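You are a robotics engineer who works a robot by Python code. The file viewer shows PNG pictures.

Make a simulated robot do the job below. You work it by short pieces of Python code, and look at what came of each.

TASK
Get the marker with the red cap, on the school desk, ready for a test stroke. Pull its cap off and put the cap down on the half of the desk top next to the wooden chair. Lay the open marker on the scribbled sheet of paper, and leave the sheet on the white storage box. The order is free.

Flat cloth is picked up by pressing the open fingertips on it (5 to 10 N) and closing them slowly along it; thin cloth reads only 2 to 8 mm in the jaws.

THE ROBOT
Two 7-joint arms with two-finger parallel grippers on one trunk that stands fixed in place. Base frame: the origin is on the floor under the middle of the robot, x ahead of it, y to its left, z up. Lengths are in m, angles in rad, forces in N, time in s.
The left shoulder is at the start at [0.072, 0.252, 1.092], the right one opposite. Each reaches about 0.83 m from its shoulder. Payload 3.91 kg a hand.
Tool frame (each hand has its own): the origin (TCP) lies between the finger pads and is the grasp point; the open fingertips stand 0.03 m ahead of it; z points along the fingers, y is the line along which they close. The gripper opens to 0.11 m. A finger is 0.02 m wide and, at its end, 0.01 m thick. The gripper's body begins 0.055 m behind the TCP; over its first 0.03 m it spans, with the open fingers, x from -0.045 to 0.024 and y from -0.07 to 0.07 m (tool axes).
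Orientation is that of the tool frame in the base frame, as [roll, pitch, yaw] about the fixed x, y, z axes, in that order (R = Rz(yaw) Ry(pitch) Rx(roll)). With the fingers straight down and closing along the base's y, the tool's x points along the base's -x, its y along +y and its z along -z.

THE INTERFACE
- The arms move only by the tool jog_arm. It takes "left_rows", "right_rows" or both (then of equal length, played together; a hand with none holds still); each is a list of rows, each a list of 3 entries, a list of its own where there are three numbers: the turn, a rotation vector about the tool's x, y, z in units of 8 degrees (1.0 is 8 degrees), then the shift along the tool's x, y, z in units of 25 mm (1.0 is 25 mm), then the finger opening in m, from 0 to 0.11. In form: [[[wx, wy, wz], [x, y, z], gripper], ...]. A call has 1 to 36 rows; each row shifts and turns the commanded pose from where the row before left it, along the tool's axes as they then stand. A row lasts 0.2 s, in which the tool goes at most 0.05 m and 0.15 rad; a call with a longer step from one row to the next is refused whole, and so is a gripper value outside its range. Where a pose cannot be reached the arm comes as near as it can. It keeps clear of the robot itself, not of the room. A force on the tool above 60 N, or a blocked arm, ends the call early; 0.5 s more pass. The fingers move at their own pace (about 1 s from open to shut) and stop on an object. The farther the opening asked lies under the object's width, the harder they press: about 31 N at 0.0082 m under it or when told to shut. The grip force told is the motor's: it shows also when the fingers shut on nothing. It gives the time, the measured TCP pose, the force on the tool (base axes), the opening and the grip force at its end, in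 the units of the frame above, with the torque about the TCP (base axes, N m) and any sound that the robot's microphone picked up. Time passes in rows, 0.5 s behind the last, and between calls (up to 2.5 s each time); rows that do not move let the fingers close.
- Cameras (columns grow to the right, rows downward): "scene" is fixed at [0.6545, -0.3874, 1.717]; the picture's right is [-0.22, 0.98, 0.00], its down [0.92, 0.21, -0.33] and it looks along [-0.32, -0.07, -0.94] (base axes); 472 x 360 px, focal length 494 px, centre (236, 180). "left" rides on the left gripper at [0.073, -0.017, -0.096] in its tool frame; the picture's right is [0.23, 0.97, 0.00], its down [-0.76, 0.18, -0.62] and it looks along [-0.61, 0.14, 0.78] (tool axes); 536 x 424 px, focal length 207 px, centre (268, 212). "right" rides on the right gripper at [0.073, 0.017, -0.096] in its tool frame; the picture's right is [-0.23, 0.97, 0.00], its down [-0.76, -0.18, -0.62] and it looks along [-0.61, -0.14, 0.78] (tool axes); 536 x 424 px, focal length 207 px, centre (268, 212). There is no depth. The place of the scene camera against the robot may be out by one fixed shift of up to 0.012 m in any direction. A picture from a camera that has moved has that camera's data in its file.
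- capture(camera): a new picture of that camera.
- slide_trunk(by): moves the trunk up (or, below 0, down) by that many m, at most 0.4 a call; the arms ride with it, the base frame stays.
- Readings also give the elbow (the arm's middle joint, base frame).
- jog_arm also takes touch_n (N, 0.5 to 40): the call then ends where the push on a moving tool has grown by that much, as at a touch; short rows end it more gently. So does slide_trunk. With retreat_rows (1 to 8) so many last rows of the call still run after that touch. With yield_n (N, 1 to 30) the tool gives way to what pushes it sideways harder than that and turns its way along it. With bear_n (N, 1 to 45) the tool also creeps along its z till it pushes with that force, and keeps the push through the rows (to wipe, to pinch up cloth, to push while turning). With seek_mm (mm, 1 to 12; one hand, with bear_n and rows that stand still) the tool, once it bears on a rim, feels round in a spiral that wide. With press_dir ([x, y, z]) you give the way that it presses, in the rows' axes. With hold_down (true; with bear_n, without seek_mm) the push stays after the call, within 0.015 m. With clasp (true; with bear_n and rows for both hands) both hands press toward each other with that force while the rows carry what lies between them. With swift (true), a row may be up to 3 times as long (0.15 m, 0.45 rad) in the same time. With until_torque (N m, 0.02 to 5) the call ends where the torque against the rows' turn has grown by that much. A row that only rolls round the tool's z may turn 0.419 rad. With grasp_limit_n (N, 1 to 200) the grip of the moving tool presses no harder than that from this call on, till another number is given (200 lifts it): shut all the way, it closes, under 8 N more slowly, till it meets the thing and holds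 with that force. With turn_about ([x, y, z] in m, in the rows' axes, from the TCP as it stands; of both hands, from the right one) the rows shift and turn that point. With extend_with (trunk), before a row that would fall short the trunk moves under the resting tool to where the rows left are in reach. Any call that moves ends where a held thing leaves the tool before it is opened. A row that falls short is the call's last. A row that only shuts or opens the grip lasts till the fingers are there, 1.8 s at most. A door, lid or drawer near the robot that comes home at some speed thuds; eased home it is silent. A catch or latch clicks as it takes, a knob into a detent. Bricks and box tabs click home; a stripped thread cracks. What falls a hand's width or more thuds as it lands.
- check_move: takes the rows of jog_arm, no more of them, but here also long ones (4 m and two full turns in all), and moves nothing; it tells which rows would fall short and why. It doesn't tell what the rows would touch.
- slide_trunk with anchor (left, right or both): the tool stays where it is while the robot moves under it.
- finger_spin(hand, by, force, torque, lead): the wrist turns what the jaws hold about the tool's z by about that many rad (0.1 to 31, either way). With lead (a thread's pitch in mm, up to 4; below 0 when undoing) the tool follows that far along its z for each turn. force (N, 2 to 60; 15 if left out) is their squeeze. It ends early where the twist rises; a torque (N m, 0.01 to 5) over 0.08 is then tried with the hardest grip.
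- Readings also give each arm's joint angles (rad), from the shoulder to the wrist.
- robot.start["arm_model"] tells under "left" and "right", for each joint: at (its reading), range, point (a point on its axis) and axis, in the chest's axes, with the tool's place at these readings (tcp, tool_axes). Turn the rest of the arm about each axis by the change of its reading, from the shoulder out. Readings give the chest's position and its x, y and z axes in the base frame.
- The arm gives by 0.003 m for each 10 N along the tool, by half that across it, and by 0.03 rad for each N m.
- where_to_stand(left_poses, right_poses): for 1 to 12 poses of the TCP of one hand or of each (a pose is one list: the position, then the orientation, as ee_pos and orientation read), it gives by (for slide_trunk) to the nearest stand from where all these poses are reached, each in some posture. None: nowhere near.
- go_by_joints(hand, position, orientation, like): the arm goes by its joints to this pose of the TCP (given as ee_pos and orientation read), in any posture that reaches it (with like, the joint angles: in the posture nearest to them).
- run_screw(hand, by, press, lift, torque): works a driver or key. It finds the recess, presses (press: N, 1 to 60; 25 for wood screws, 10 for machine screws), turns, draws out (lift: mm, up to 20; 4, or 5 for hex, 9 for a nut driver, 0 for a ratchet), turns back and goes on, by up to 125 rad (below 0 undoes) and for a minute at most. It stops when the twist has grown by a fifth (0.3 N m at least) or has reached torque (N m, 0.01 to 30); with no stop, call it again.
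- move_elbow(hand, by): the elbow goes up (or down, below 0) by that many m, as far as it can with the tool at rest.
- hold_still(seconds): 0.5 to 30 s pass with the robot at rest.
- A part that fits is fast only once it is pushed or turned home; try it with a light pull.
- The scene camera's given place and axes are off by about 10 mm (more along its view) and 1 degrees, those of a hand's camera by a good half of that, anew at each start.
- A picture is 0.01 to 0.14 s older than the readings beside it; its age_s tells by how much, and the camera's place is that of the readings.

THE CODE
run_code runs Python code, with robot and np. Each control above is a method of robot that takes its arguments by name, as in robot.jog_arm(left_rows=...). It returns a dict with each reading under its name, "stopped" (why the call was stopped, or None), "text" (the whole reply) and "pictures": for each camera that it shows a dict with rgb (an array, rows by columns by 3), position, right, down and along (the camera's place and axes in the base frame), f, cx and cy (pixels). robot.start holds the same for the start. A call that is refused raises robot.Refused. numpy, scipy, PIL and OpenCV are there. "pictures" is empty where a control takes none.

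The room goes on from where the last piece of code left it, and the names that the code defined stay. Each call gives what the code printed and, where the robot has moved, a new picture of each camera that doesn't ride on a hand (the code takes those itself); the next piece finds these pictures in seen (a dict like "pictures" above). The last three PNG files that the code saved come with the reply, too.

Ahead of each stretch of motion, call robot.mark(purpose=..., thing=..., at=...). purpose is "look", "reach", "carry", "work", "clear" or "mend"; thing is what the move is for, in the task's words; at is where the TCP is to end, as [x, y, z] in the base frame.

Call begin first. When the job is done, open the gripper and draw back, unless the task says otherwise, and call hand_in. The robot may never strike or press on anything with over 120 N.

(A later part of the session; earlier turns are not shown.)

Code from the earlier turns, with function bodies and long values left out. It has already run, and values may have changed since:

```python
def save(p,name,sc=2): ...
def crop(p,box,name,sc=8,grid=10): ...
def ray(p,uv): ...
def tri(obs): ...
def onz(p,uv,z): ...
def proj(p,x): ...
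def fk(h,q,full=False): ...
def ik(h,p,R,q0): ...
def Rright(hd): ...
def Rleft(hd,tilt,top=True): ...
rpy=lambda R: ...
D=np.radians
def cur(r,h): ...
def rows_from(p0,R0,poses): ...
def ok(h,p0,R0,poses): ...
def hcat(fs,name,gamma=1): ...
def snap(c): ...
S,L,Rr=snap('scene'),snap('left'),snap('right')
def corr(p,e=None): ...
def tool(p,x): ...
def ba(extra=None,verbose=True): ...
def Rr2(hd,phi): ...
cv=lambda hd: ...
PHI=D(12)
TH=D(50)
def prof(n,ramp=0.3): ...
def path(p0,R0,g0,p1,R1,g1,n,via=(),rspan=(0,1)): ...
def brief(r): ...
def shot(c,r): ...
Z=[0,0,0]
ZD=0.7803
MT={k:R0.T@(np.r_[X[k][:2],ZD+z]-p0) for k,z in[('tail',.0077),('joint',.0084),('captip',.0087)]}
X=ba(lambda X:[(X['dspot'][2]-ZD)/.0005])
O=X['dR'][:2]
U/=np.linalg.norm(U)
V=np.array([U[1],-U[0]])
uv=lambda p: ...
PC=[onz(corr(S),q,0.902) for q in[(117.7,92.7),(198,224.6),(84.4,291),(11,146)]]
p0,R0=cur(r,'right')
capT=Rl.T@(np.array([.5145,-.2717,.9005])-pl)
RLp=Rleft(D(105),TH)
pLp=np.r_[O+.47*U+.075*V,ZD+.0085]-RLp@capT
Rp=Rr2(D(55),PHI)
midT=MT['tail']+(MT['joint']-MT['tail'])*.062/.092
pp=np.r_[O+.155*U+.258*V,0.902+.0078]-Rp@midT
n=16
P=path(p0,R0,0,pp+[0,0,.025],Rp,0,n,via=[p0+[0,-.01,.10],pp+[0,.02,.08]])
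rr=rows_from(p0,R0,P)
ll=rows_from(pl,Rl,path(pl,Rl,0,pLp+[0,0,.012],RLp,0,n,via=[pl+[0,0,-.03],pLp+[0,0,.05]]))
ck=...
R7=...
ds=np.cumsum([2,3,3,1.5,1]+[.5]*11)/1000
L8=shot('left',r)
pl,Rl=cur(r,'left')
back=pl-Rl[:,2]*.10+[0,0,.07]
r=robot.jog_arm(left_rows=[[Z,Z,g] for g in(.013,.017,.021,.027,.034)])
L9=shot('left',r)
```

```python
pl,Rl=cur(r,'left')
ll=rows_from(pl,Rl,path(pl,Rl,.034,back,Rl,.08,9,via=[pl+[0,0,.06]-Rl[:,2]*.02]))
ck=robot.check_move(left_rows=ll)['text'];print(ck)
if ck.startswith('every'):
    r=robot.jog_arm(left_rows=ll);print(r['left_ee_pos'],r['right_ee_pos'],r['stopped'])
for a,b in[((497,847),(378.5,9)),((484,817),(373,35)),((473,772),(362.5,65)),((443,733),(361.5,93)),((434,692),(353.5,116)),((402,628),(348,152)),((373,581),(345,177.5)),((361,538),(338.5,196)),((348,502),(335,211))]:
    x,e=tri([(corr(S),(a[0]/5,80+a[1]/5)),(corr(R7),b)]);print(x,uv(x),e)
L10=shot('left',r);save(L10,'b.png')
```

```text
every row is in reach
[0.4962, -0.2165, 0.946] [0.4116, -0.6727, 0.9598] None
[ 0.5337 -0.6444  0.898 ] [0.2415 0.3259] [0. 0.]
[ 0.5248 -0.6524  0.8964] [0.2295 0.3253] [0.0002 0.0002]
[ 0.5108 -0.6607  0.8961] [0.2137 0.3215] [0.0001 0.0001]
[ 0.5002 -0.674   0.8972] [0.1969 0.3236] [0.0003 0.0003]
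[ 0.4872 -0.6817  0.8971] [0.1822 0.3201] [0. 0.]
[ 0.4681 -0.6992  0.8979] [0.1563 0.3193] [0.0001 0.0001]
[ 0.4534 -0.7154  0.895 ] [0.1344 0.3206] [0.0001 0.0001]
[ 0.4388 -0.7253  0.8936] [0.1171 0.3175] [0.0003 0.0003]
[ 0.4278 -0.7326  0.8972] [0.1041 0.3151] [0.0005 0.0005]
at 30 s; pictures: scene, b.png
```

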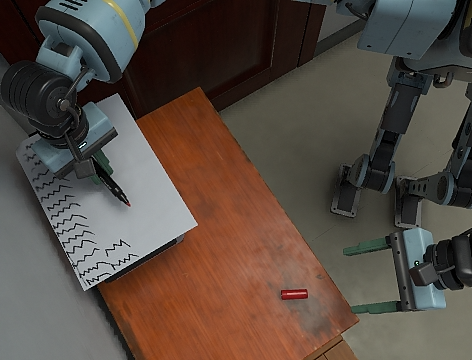

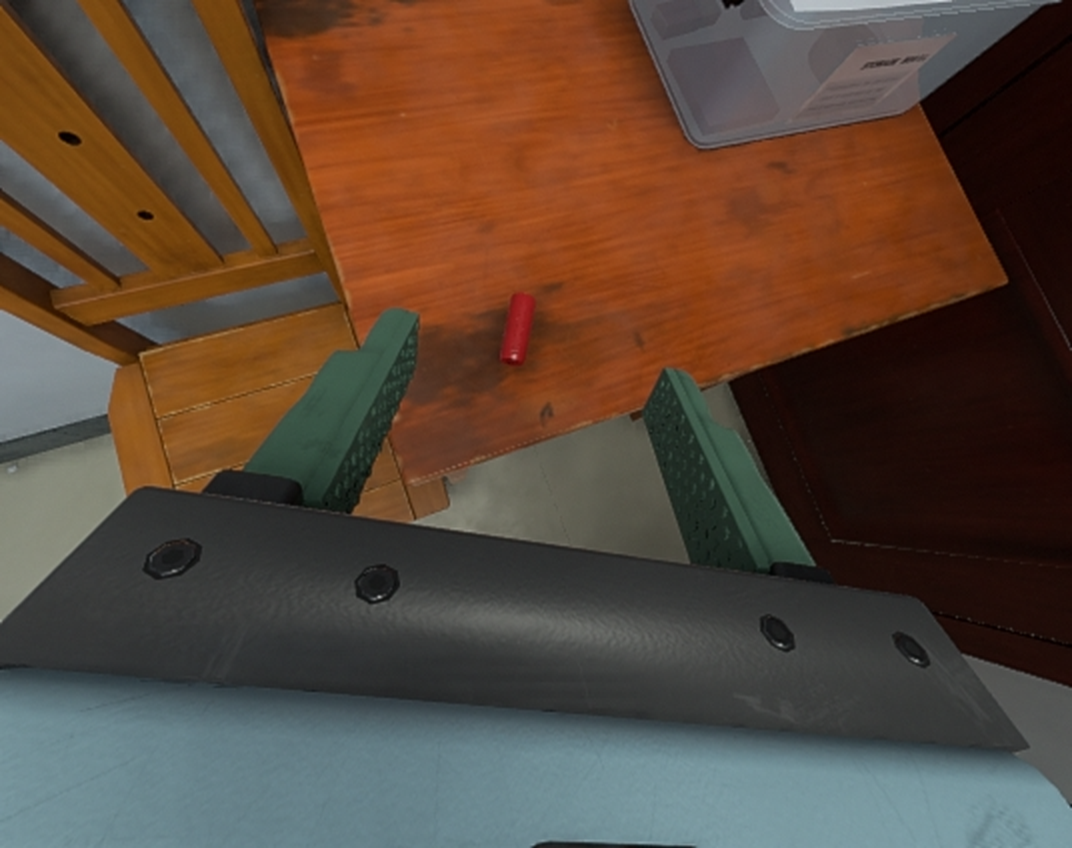

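```python
p0,R0=cur(r,'right');ds=np.cumsum([2.5,4.5,5,5,3.5,2,1.2]+[.7]*19)/1000
robot.mark(purpose='carry',thing='open marker onto the scribbled sheet',at=[p0[0],p0[1],0.932])
r=robot.jog_arm(right_rows=rows_from(p0,R0,[(p0-[0,0,d],R0,0) for d in ds]),touch_n=2);brief(r)
R11=shot('right',r);save(R11,'a.png');S11=shot('scene',r);crop(S11,(0,80,220,310),'c.png',4,20)
```

```text
stopped stopped in row 13 (right hand): the force on the tool changed by as much as was asked; the commanded pose now lies on the row's line, as far along as the tool got
time: 32.9
left_ee_pos: [0.4963, -0.2166, 0.9456]
left_orientation: [3.141, -0.869, -1.302]
left_ft_force: [-1.7, -0.5, 0.0]
left_torque: [0.01, 0.01, 0.0]
left_finger_gap: 0.0786
left_grasp_force: 0.0
left_joint angles: [1.99, 0.017, -1.515, 1.511, -1.89, 0.768, 0.272]
left_elbow: [0.406, 0.2268, 1.0581]
right_ee_pos: [0.4132, -0.6726, 0.9332]
right_orientation: [-3.139, -0.209, 0.957]
right_ft_force: [0.5, -0.3, 0.7]
right_torque: [0.01, -0.02, -0.01]
right_finger_gap: 0.0147
right_grasp_force: 30.7
right_joint angles: [0.33, 1.667, 0.145, 1.243, -1.262, 1.491, -1.281]
right_elbow: [0.1087, -0.5854, 1.1231]
right joints allow a turn about the tool's z of: [5.236, -1.745]
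trunk travel left (down, up): [-0.356, 0.158]
chest position: [0.0553, 0.0003, 1.1021]
chest axes: [[0.8633, 0.0, -0.5047], [0.0, 1.0, -0.0001], [0.5047, 0.0, 0.8633]]
stopped in row 13 (right hand): the force on the tool changed by as much as was asked; the commanded pose now lies on the row's line, as far along as the tool got
at 33 s; pictures: scene, a.png, c.png
```

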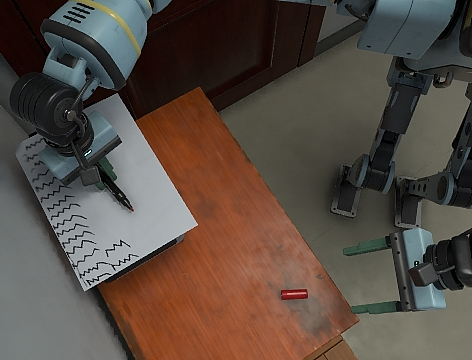

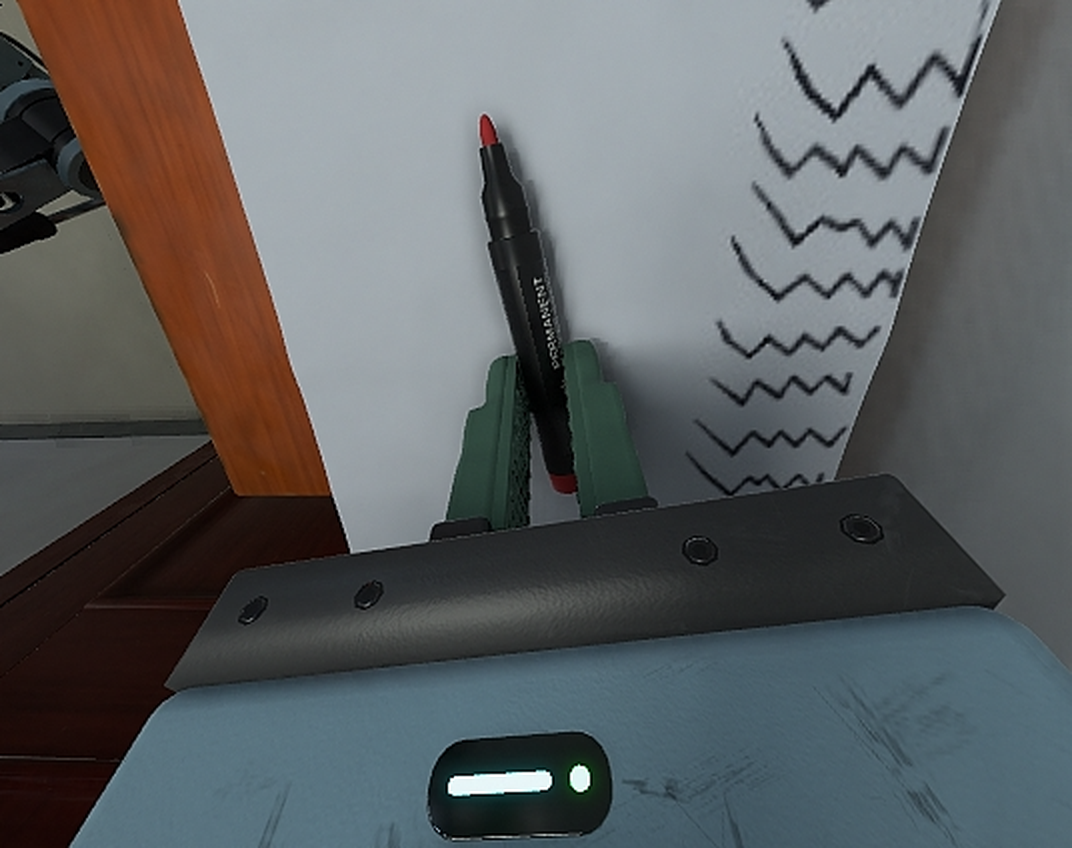

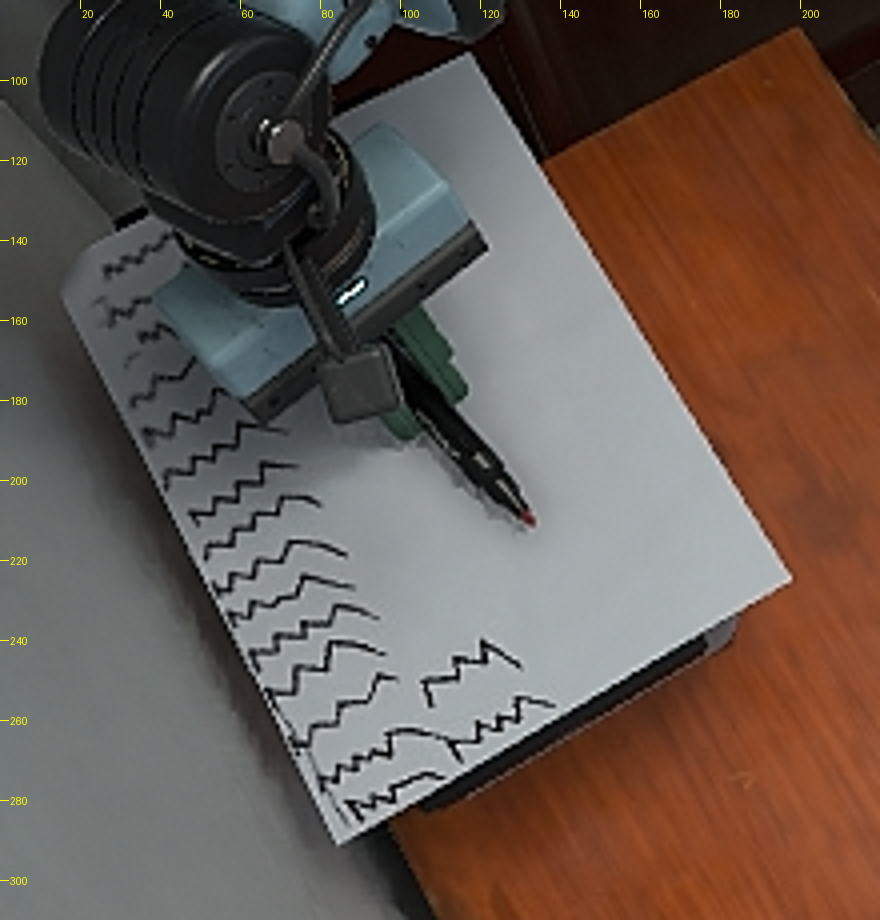

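```python
p0,R0=cur(r,'right');backR=p0+np.r_[-V*.11,.13]
robot.mark(purpose='clear',thing='open marker',at=backR.tolist())
r=robot.jog_arm(right_rows=[[Z,Z,g] for g in(.012,.016,.020,.025,.031)]);print(r['right_finger_gap'],r['right_ft_force'],r['stopped'])
R12=shot('right',r);save(R12,'a.png')
```

```text
0.0307 [0.8, 0.3, -0.4] None
at 35 s; pictures: scene, a.png
```

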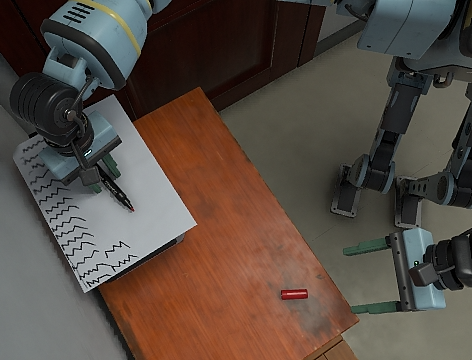

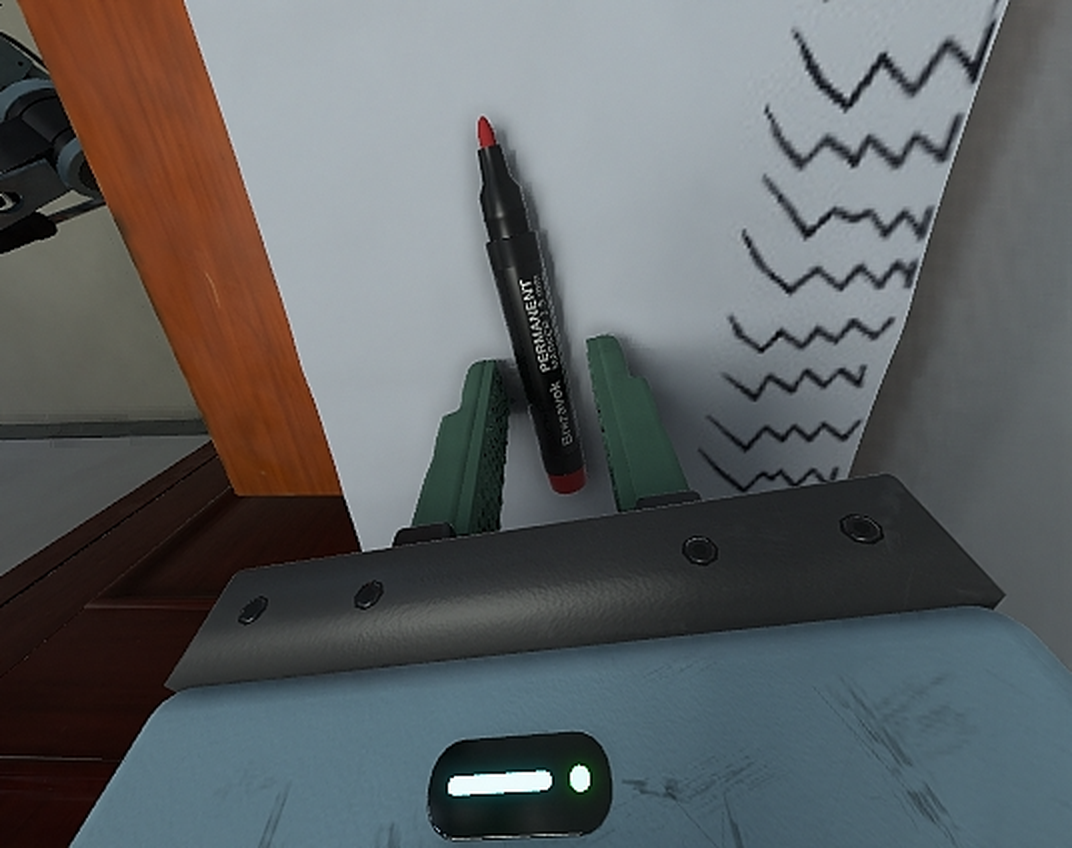

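```python
p0,R0=cur(r,'right');backR=p0+np.r_[-V*.17,.13]
P=path(p0,R0,.031,backR,R0,.031,12,via=[p0+[0,0,.07],p0+[0,0,.13]])
P=[(p,R,.031+.049*np.clip((p[2]-p0[2]-.03)/.09,0,1)) for p,R,g in P]
rr=rows_from(p0,R0,P);ck=robot.check_move(right_rows=rr)['text'];print(ck)
robot.mark(purpose='clear',thing='open marker',at=backR.tolist())
if ck.startswith('every'):
    r=robot.jog_arm(right_rows=rr);brief(r)
S13=shot('scene',r);R13=shot('right',r)
r=robot.hold_still(seconds=3);print([l for l in r['text'].split('\n') if 'heard' in l])
S14=shot('scene',r);R14=shot('right',r);save(S13,'a.png',2);save(S14,'b.png',2);save(R14,'c.png')
```

```text
every row is in reach
stopped None
time: 38.2
left_ee_pos: [0.4963, -0.2167, 0.9457]
left_orientation: [3.141, -0.869, -1.302]
left_ft_force: [0.4, 0.9, 0.3]
left_torque: [-0.01, -0.01, -0.01]
left_finger_gap: 0.0786
left_grasp_force: 0.1
left_joint angles: [1.995, 0.017, -1.518, 1.513, -1.887, 0.764, 0.274]
left_elbow: [0.4041, 0.2274, 1.0573]
right_ee_pos: [0.2937, -0.5518, 1.0631]
right_orientation: [3.142, -0.208, 0.956]
right_ft_force: [-0.9, -0.5, -0.9]
right_torque: [-0.01, -0.02, 0.0]
right_finger_gap: 0.0811
right_grasp_force: 0.1
right_joint angles: [-0.649, 1.306, 1.78, 1.916, -1.285, 2.012, -0.768]
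right_elbow: [0.0158, -0.5825, 1.0737]
right joints allow a turn about the tool's z of: [3.84, -2.094]
trunk travel left (down, up): [-0.356, 0.158]
chest position: [0.0554, 0.0002, 1.1018]
chest axes: [[0.863, 0.0, -0.5051], [0.0, 1.0, 0.0], [0.5051, 0.0, 0.863]]
[]
at 41 s; pictures: scene, a.png, b.png, c.png
```

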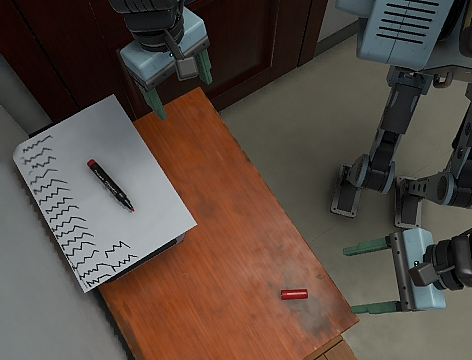

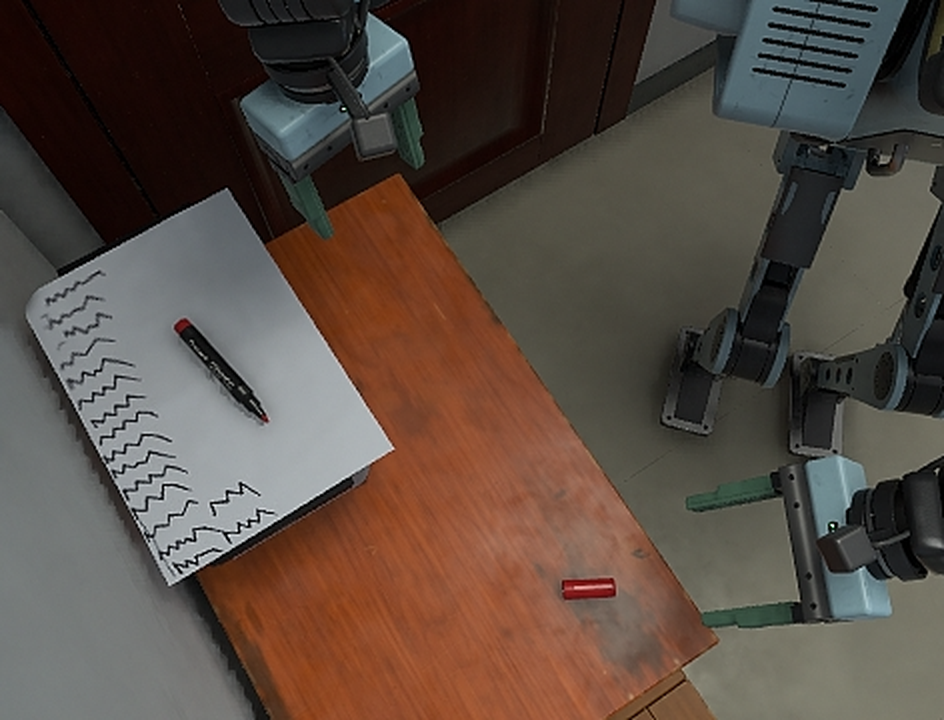

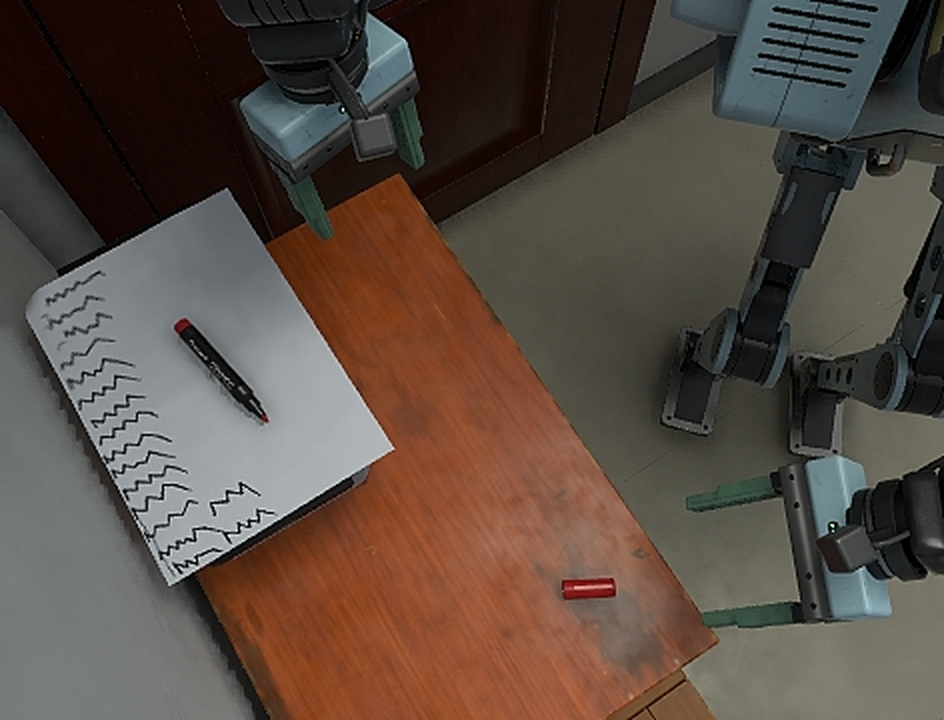

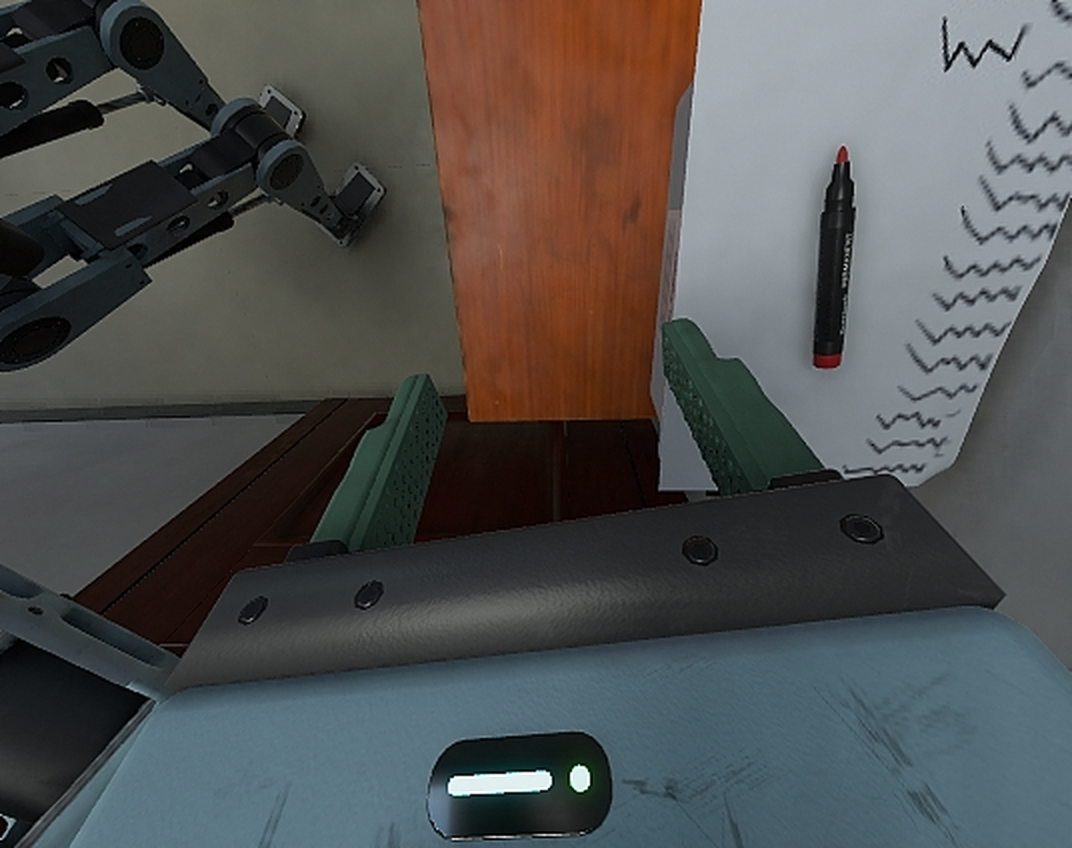

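Request:
hand_in()

```text
Handed in.
```

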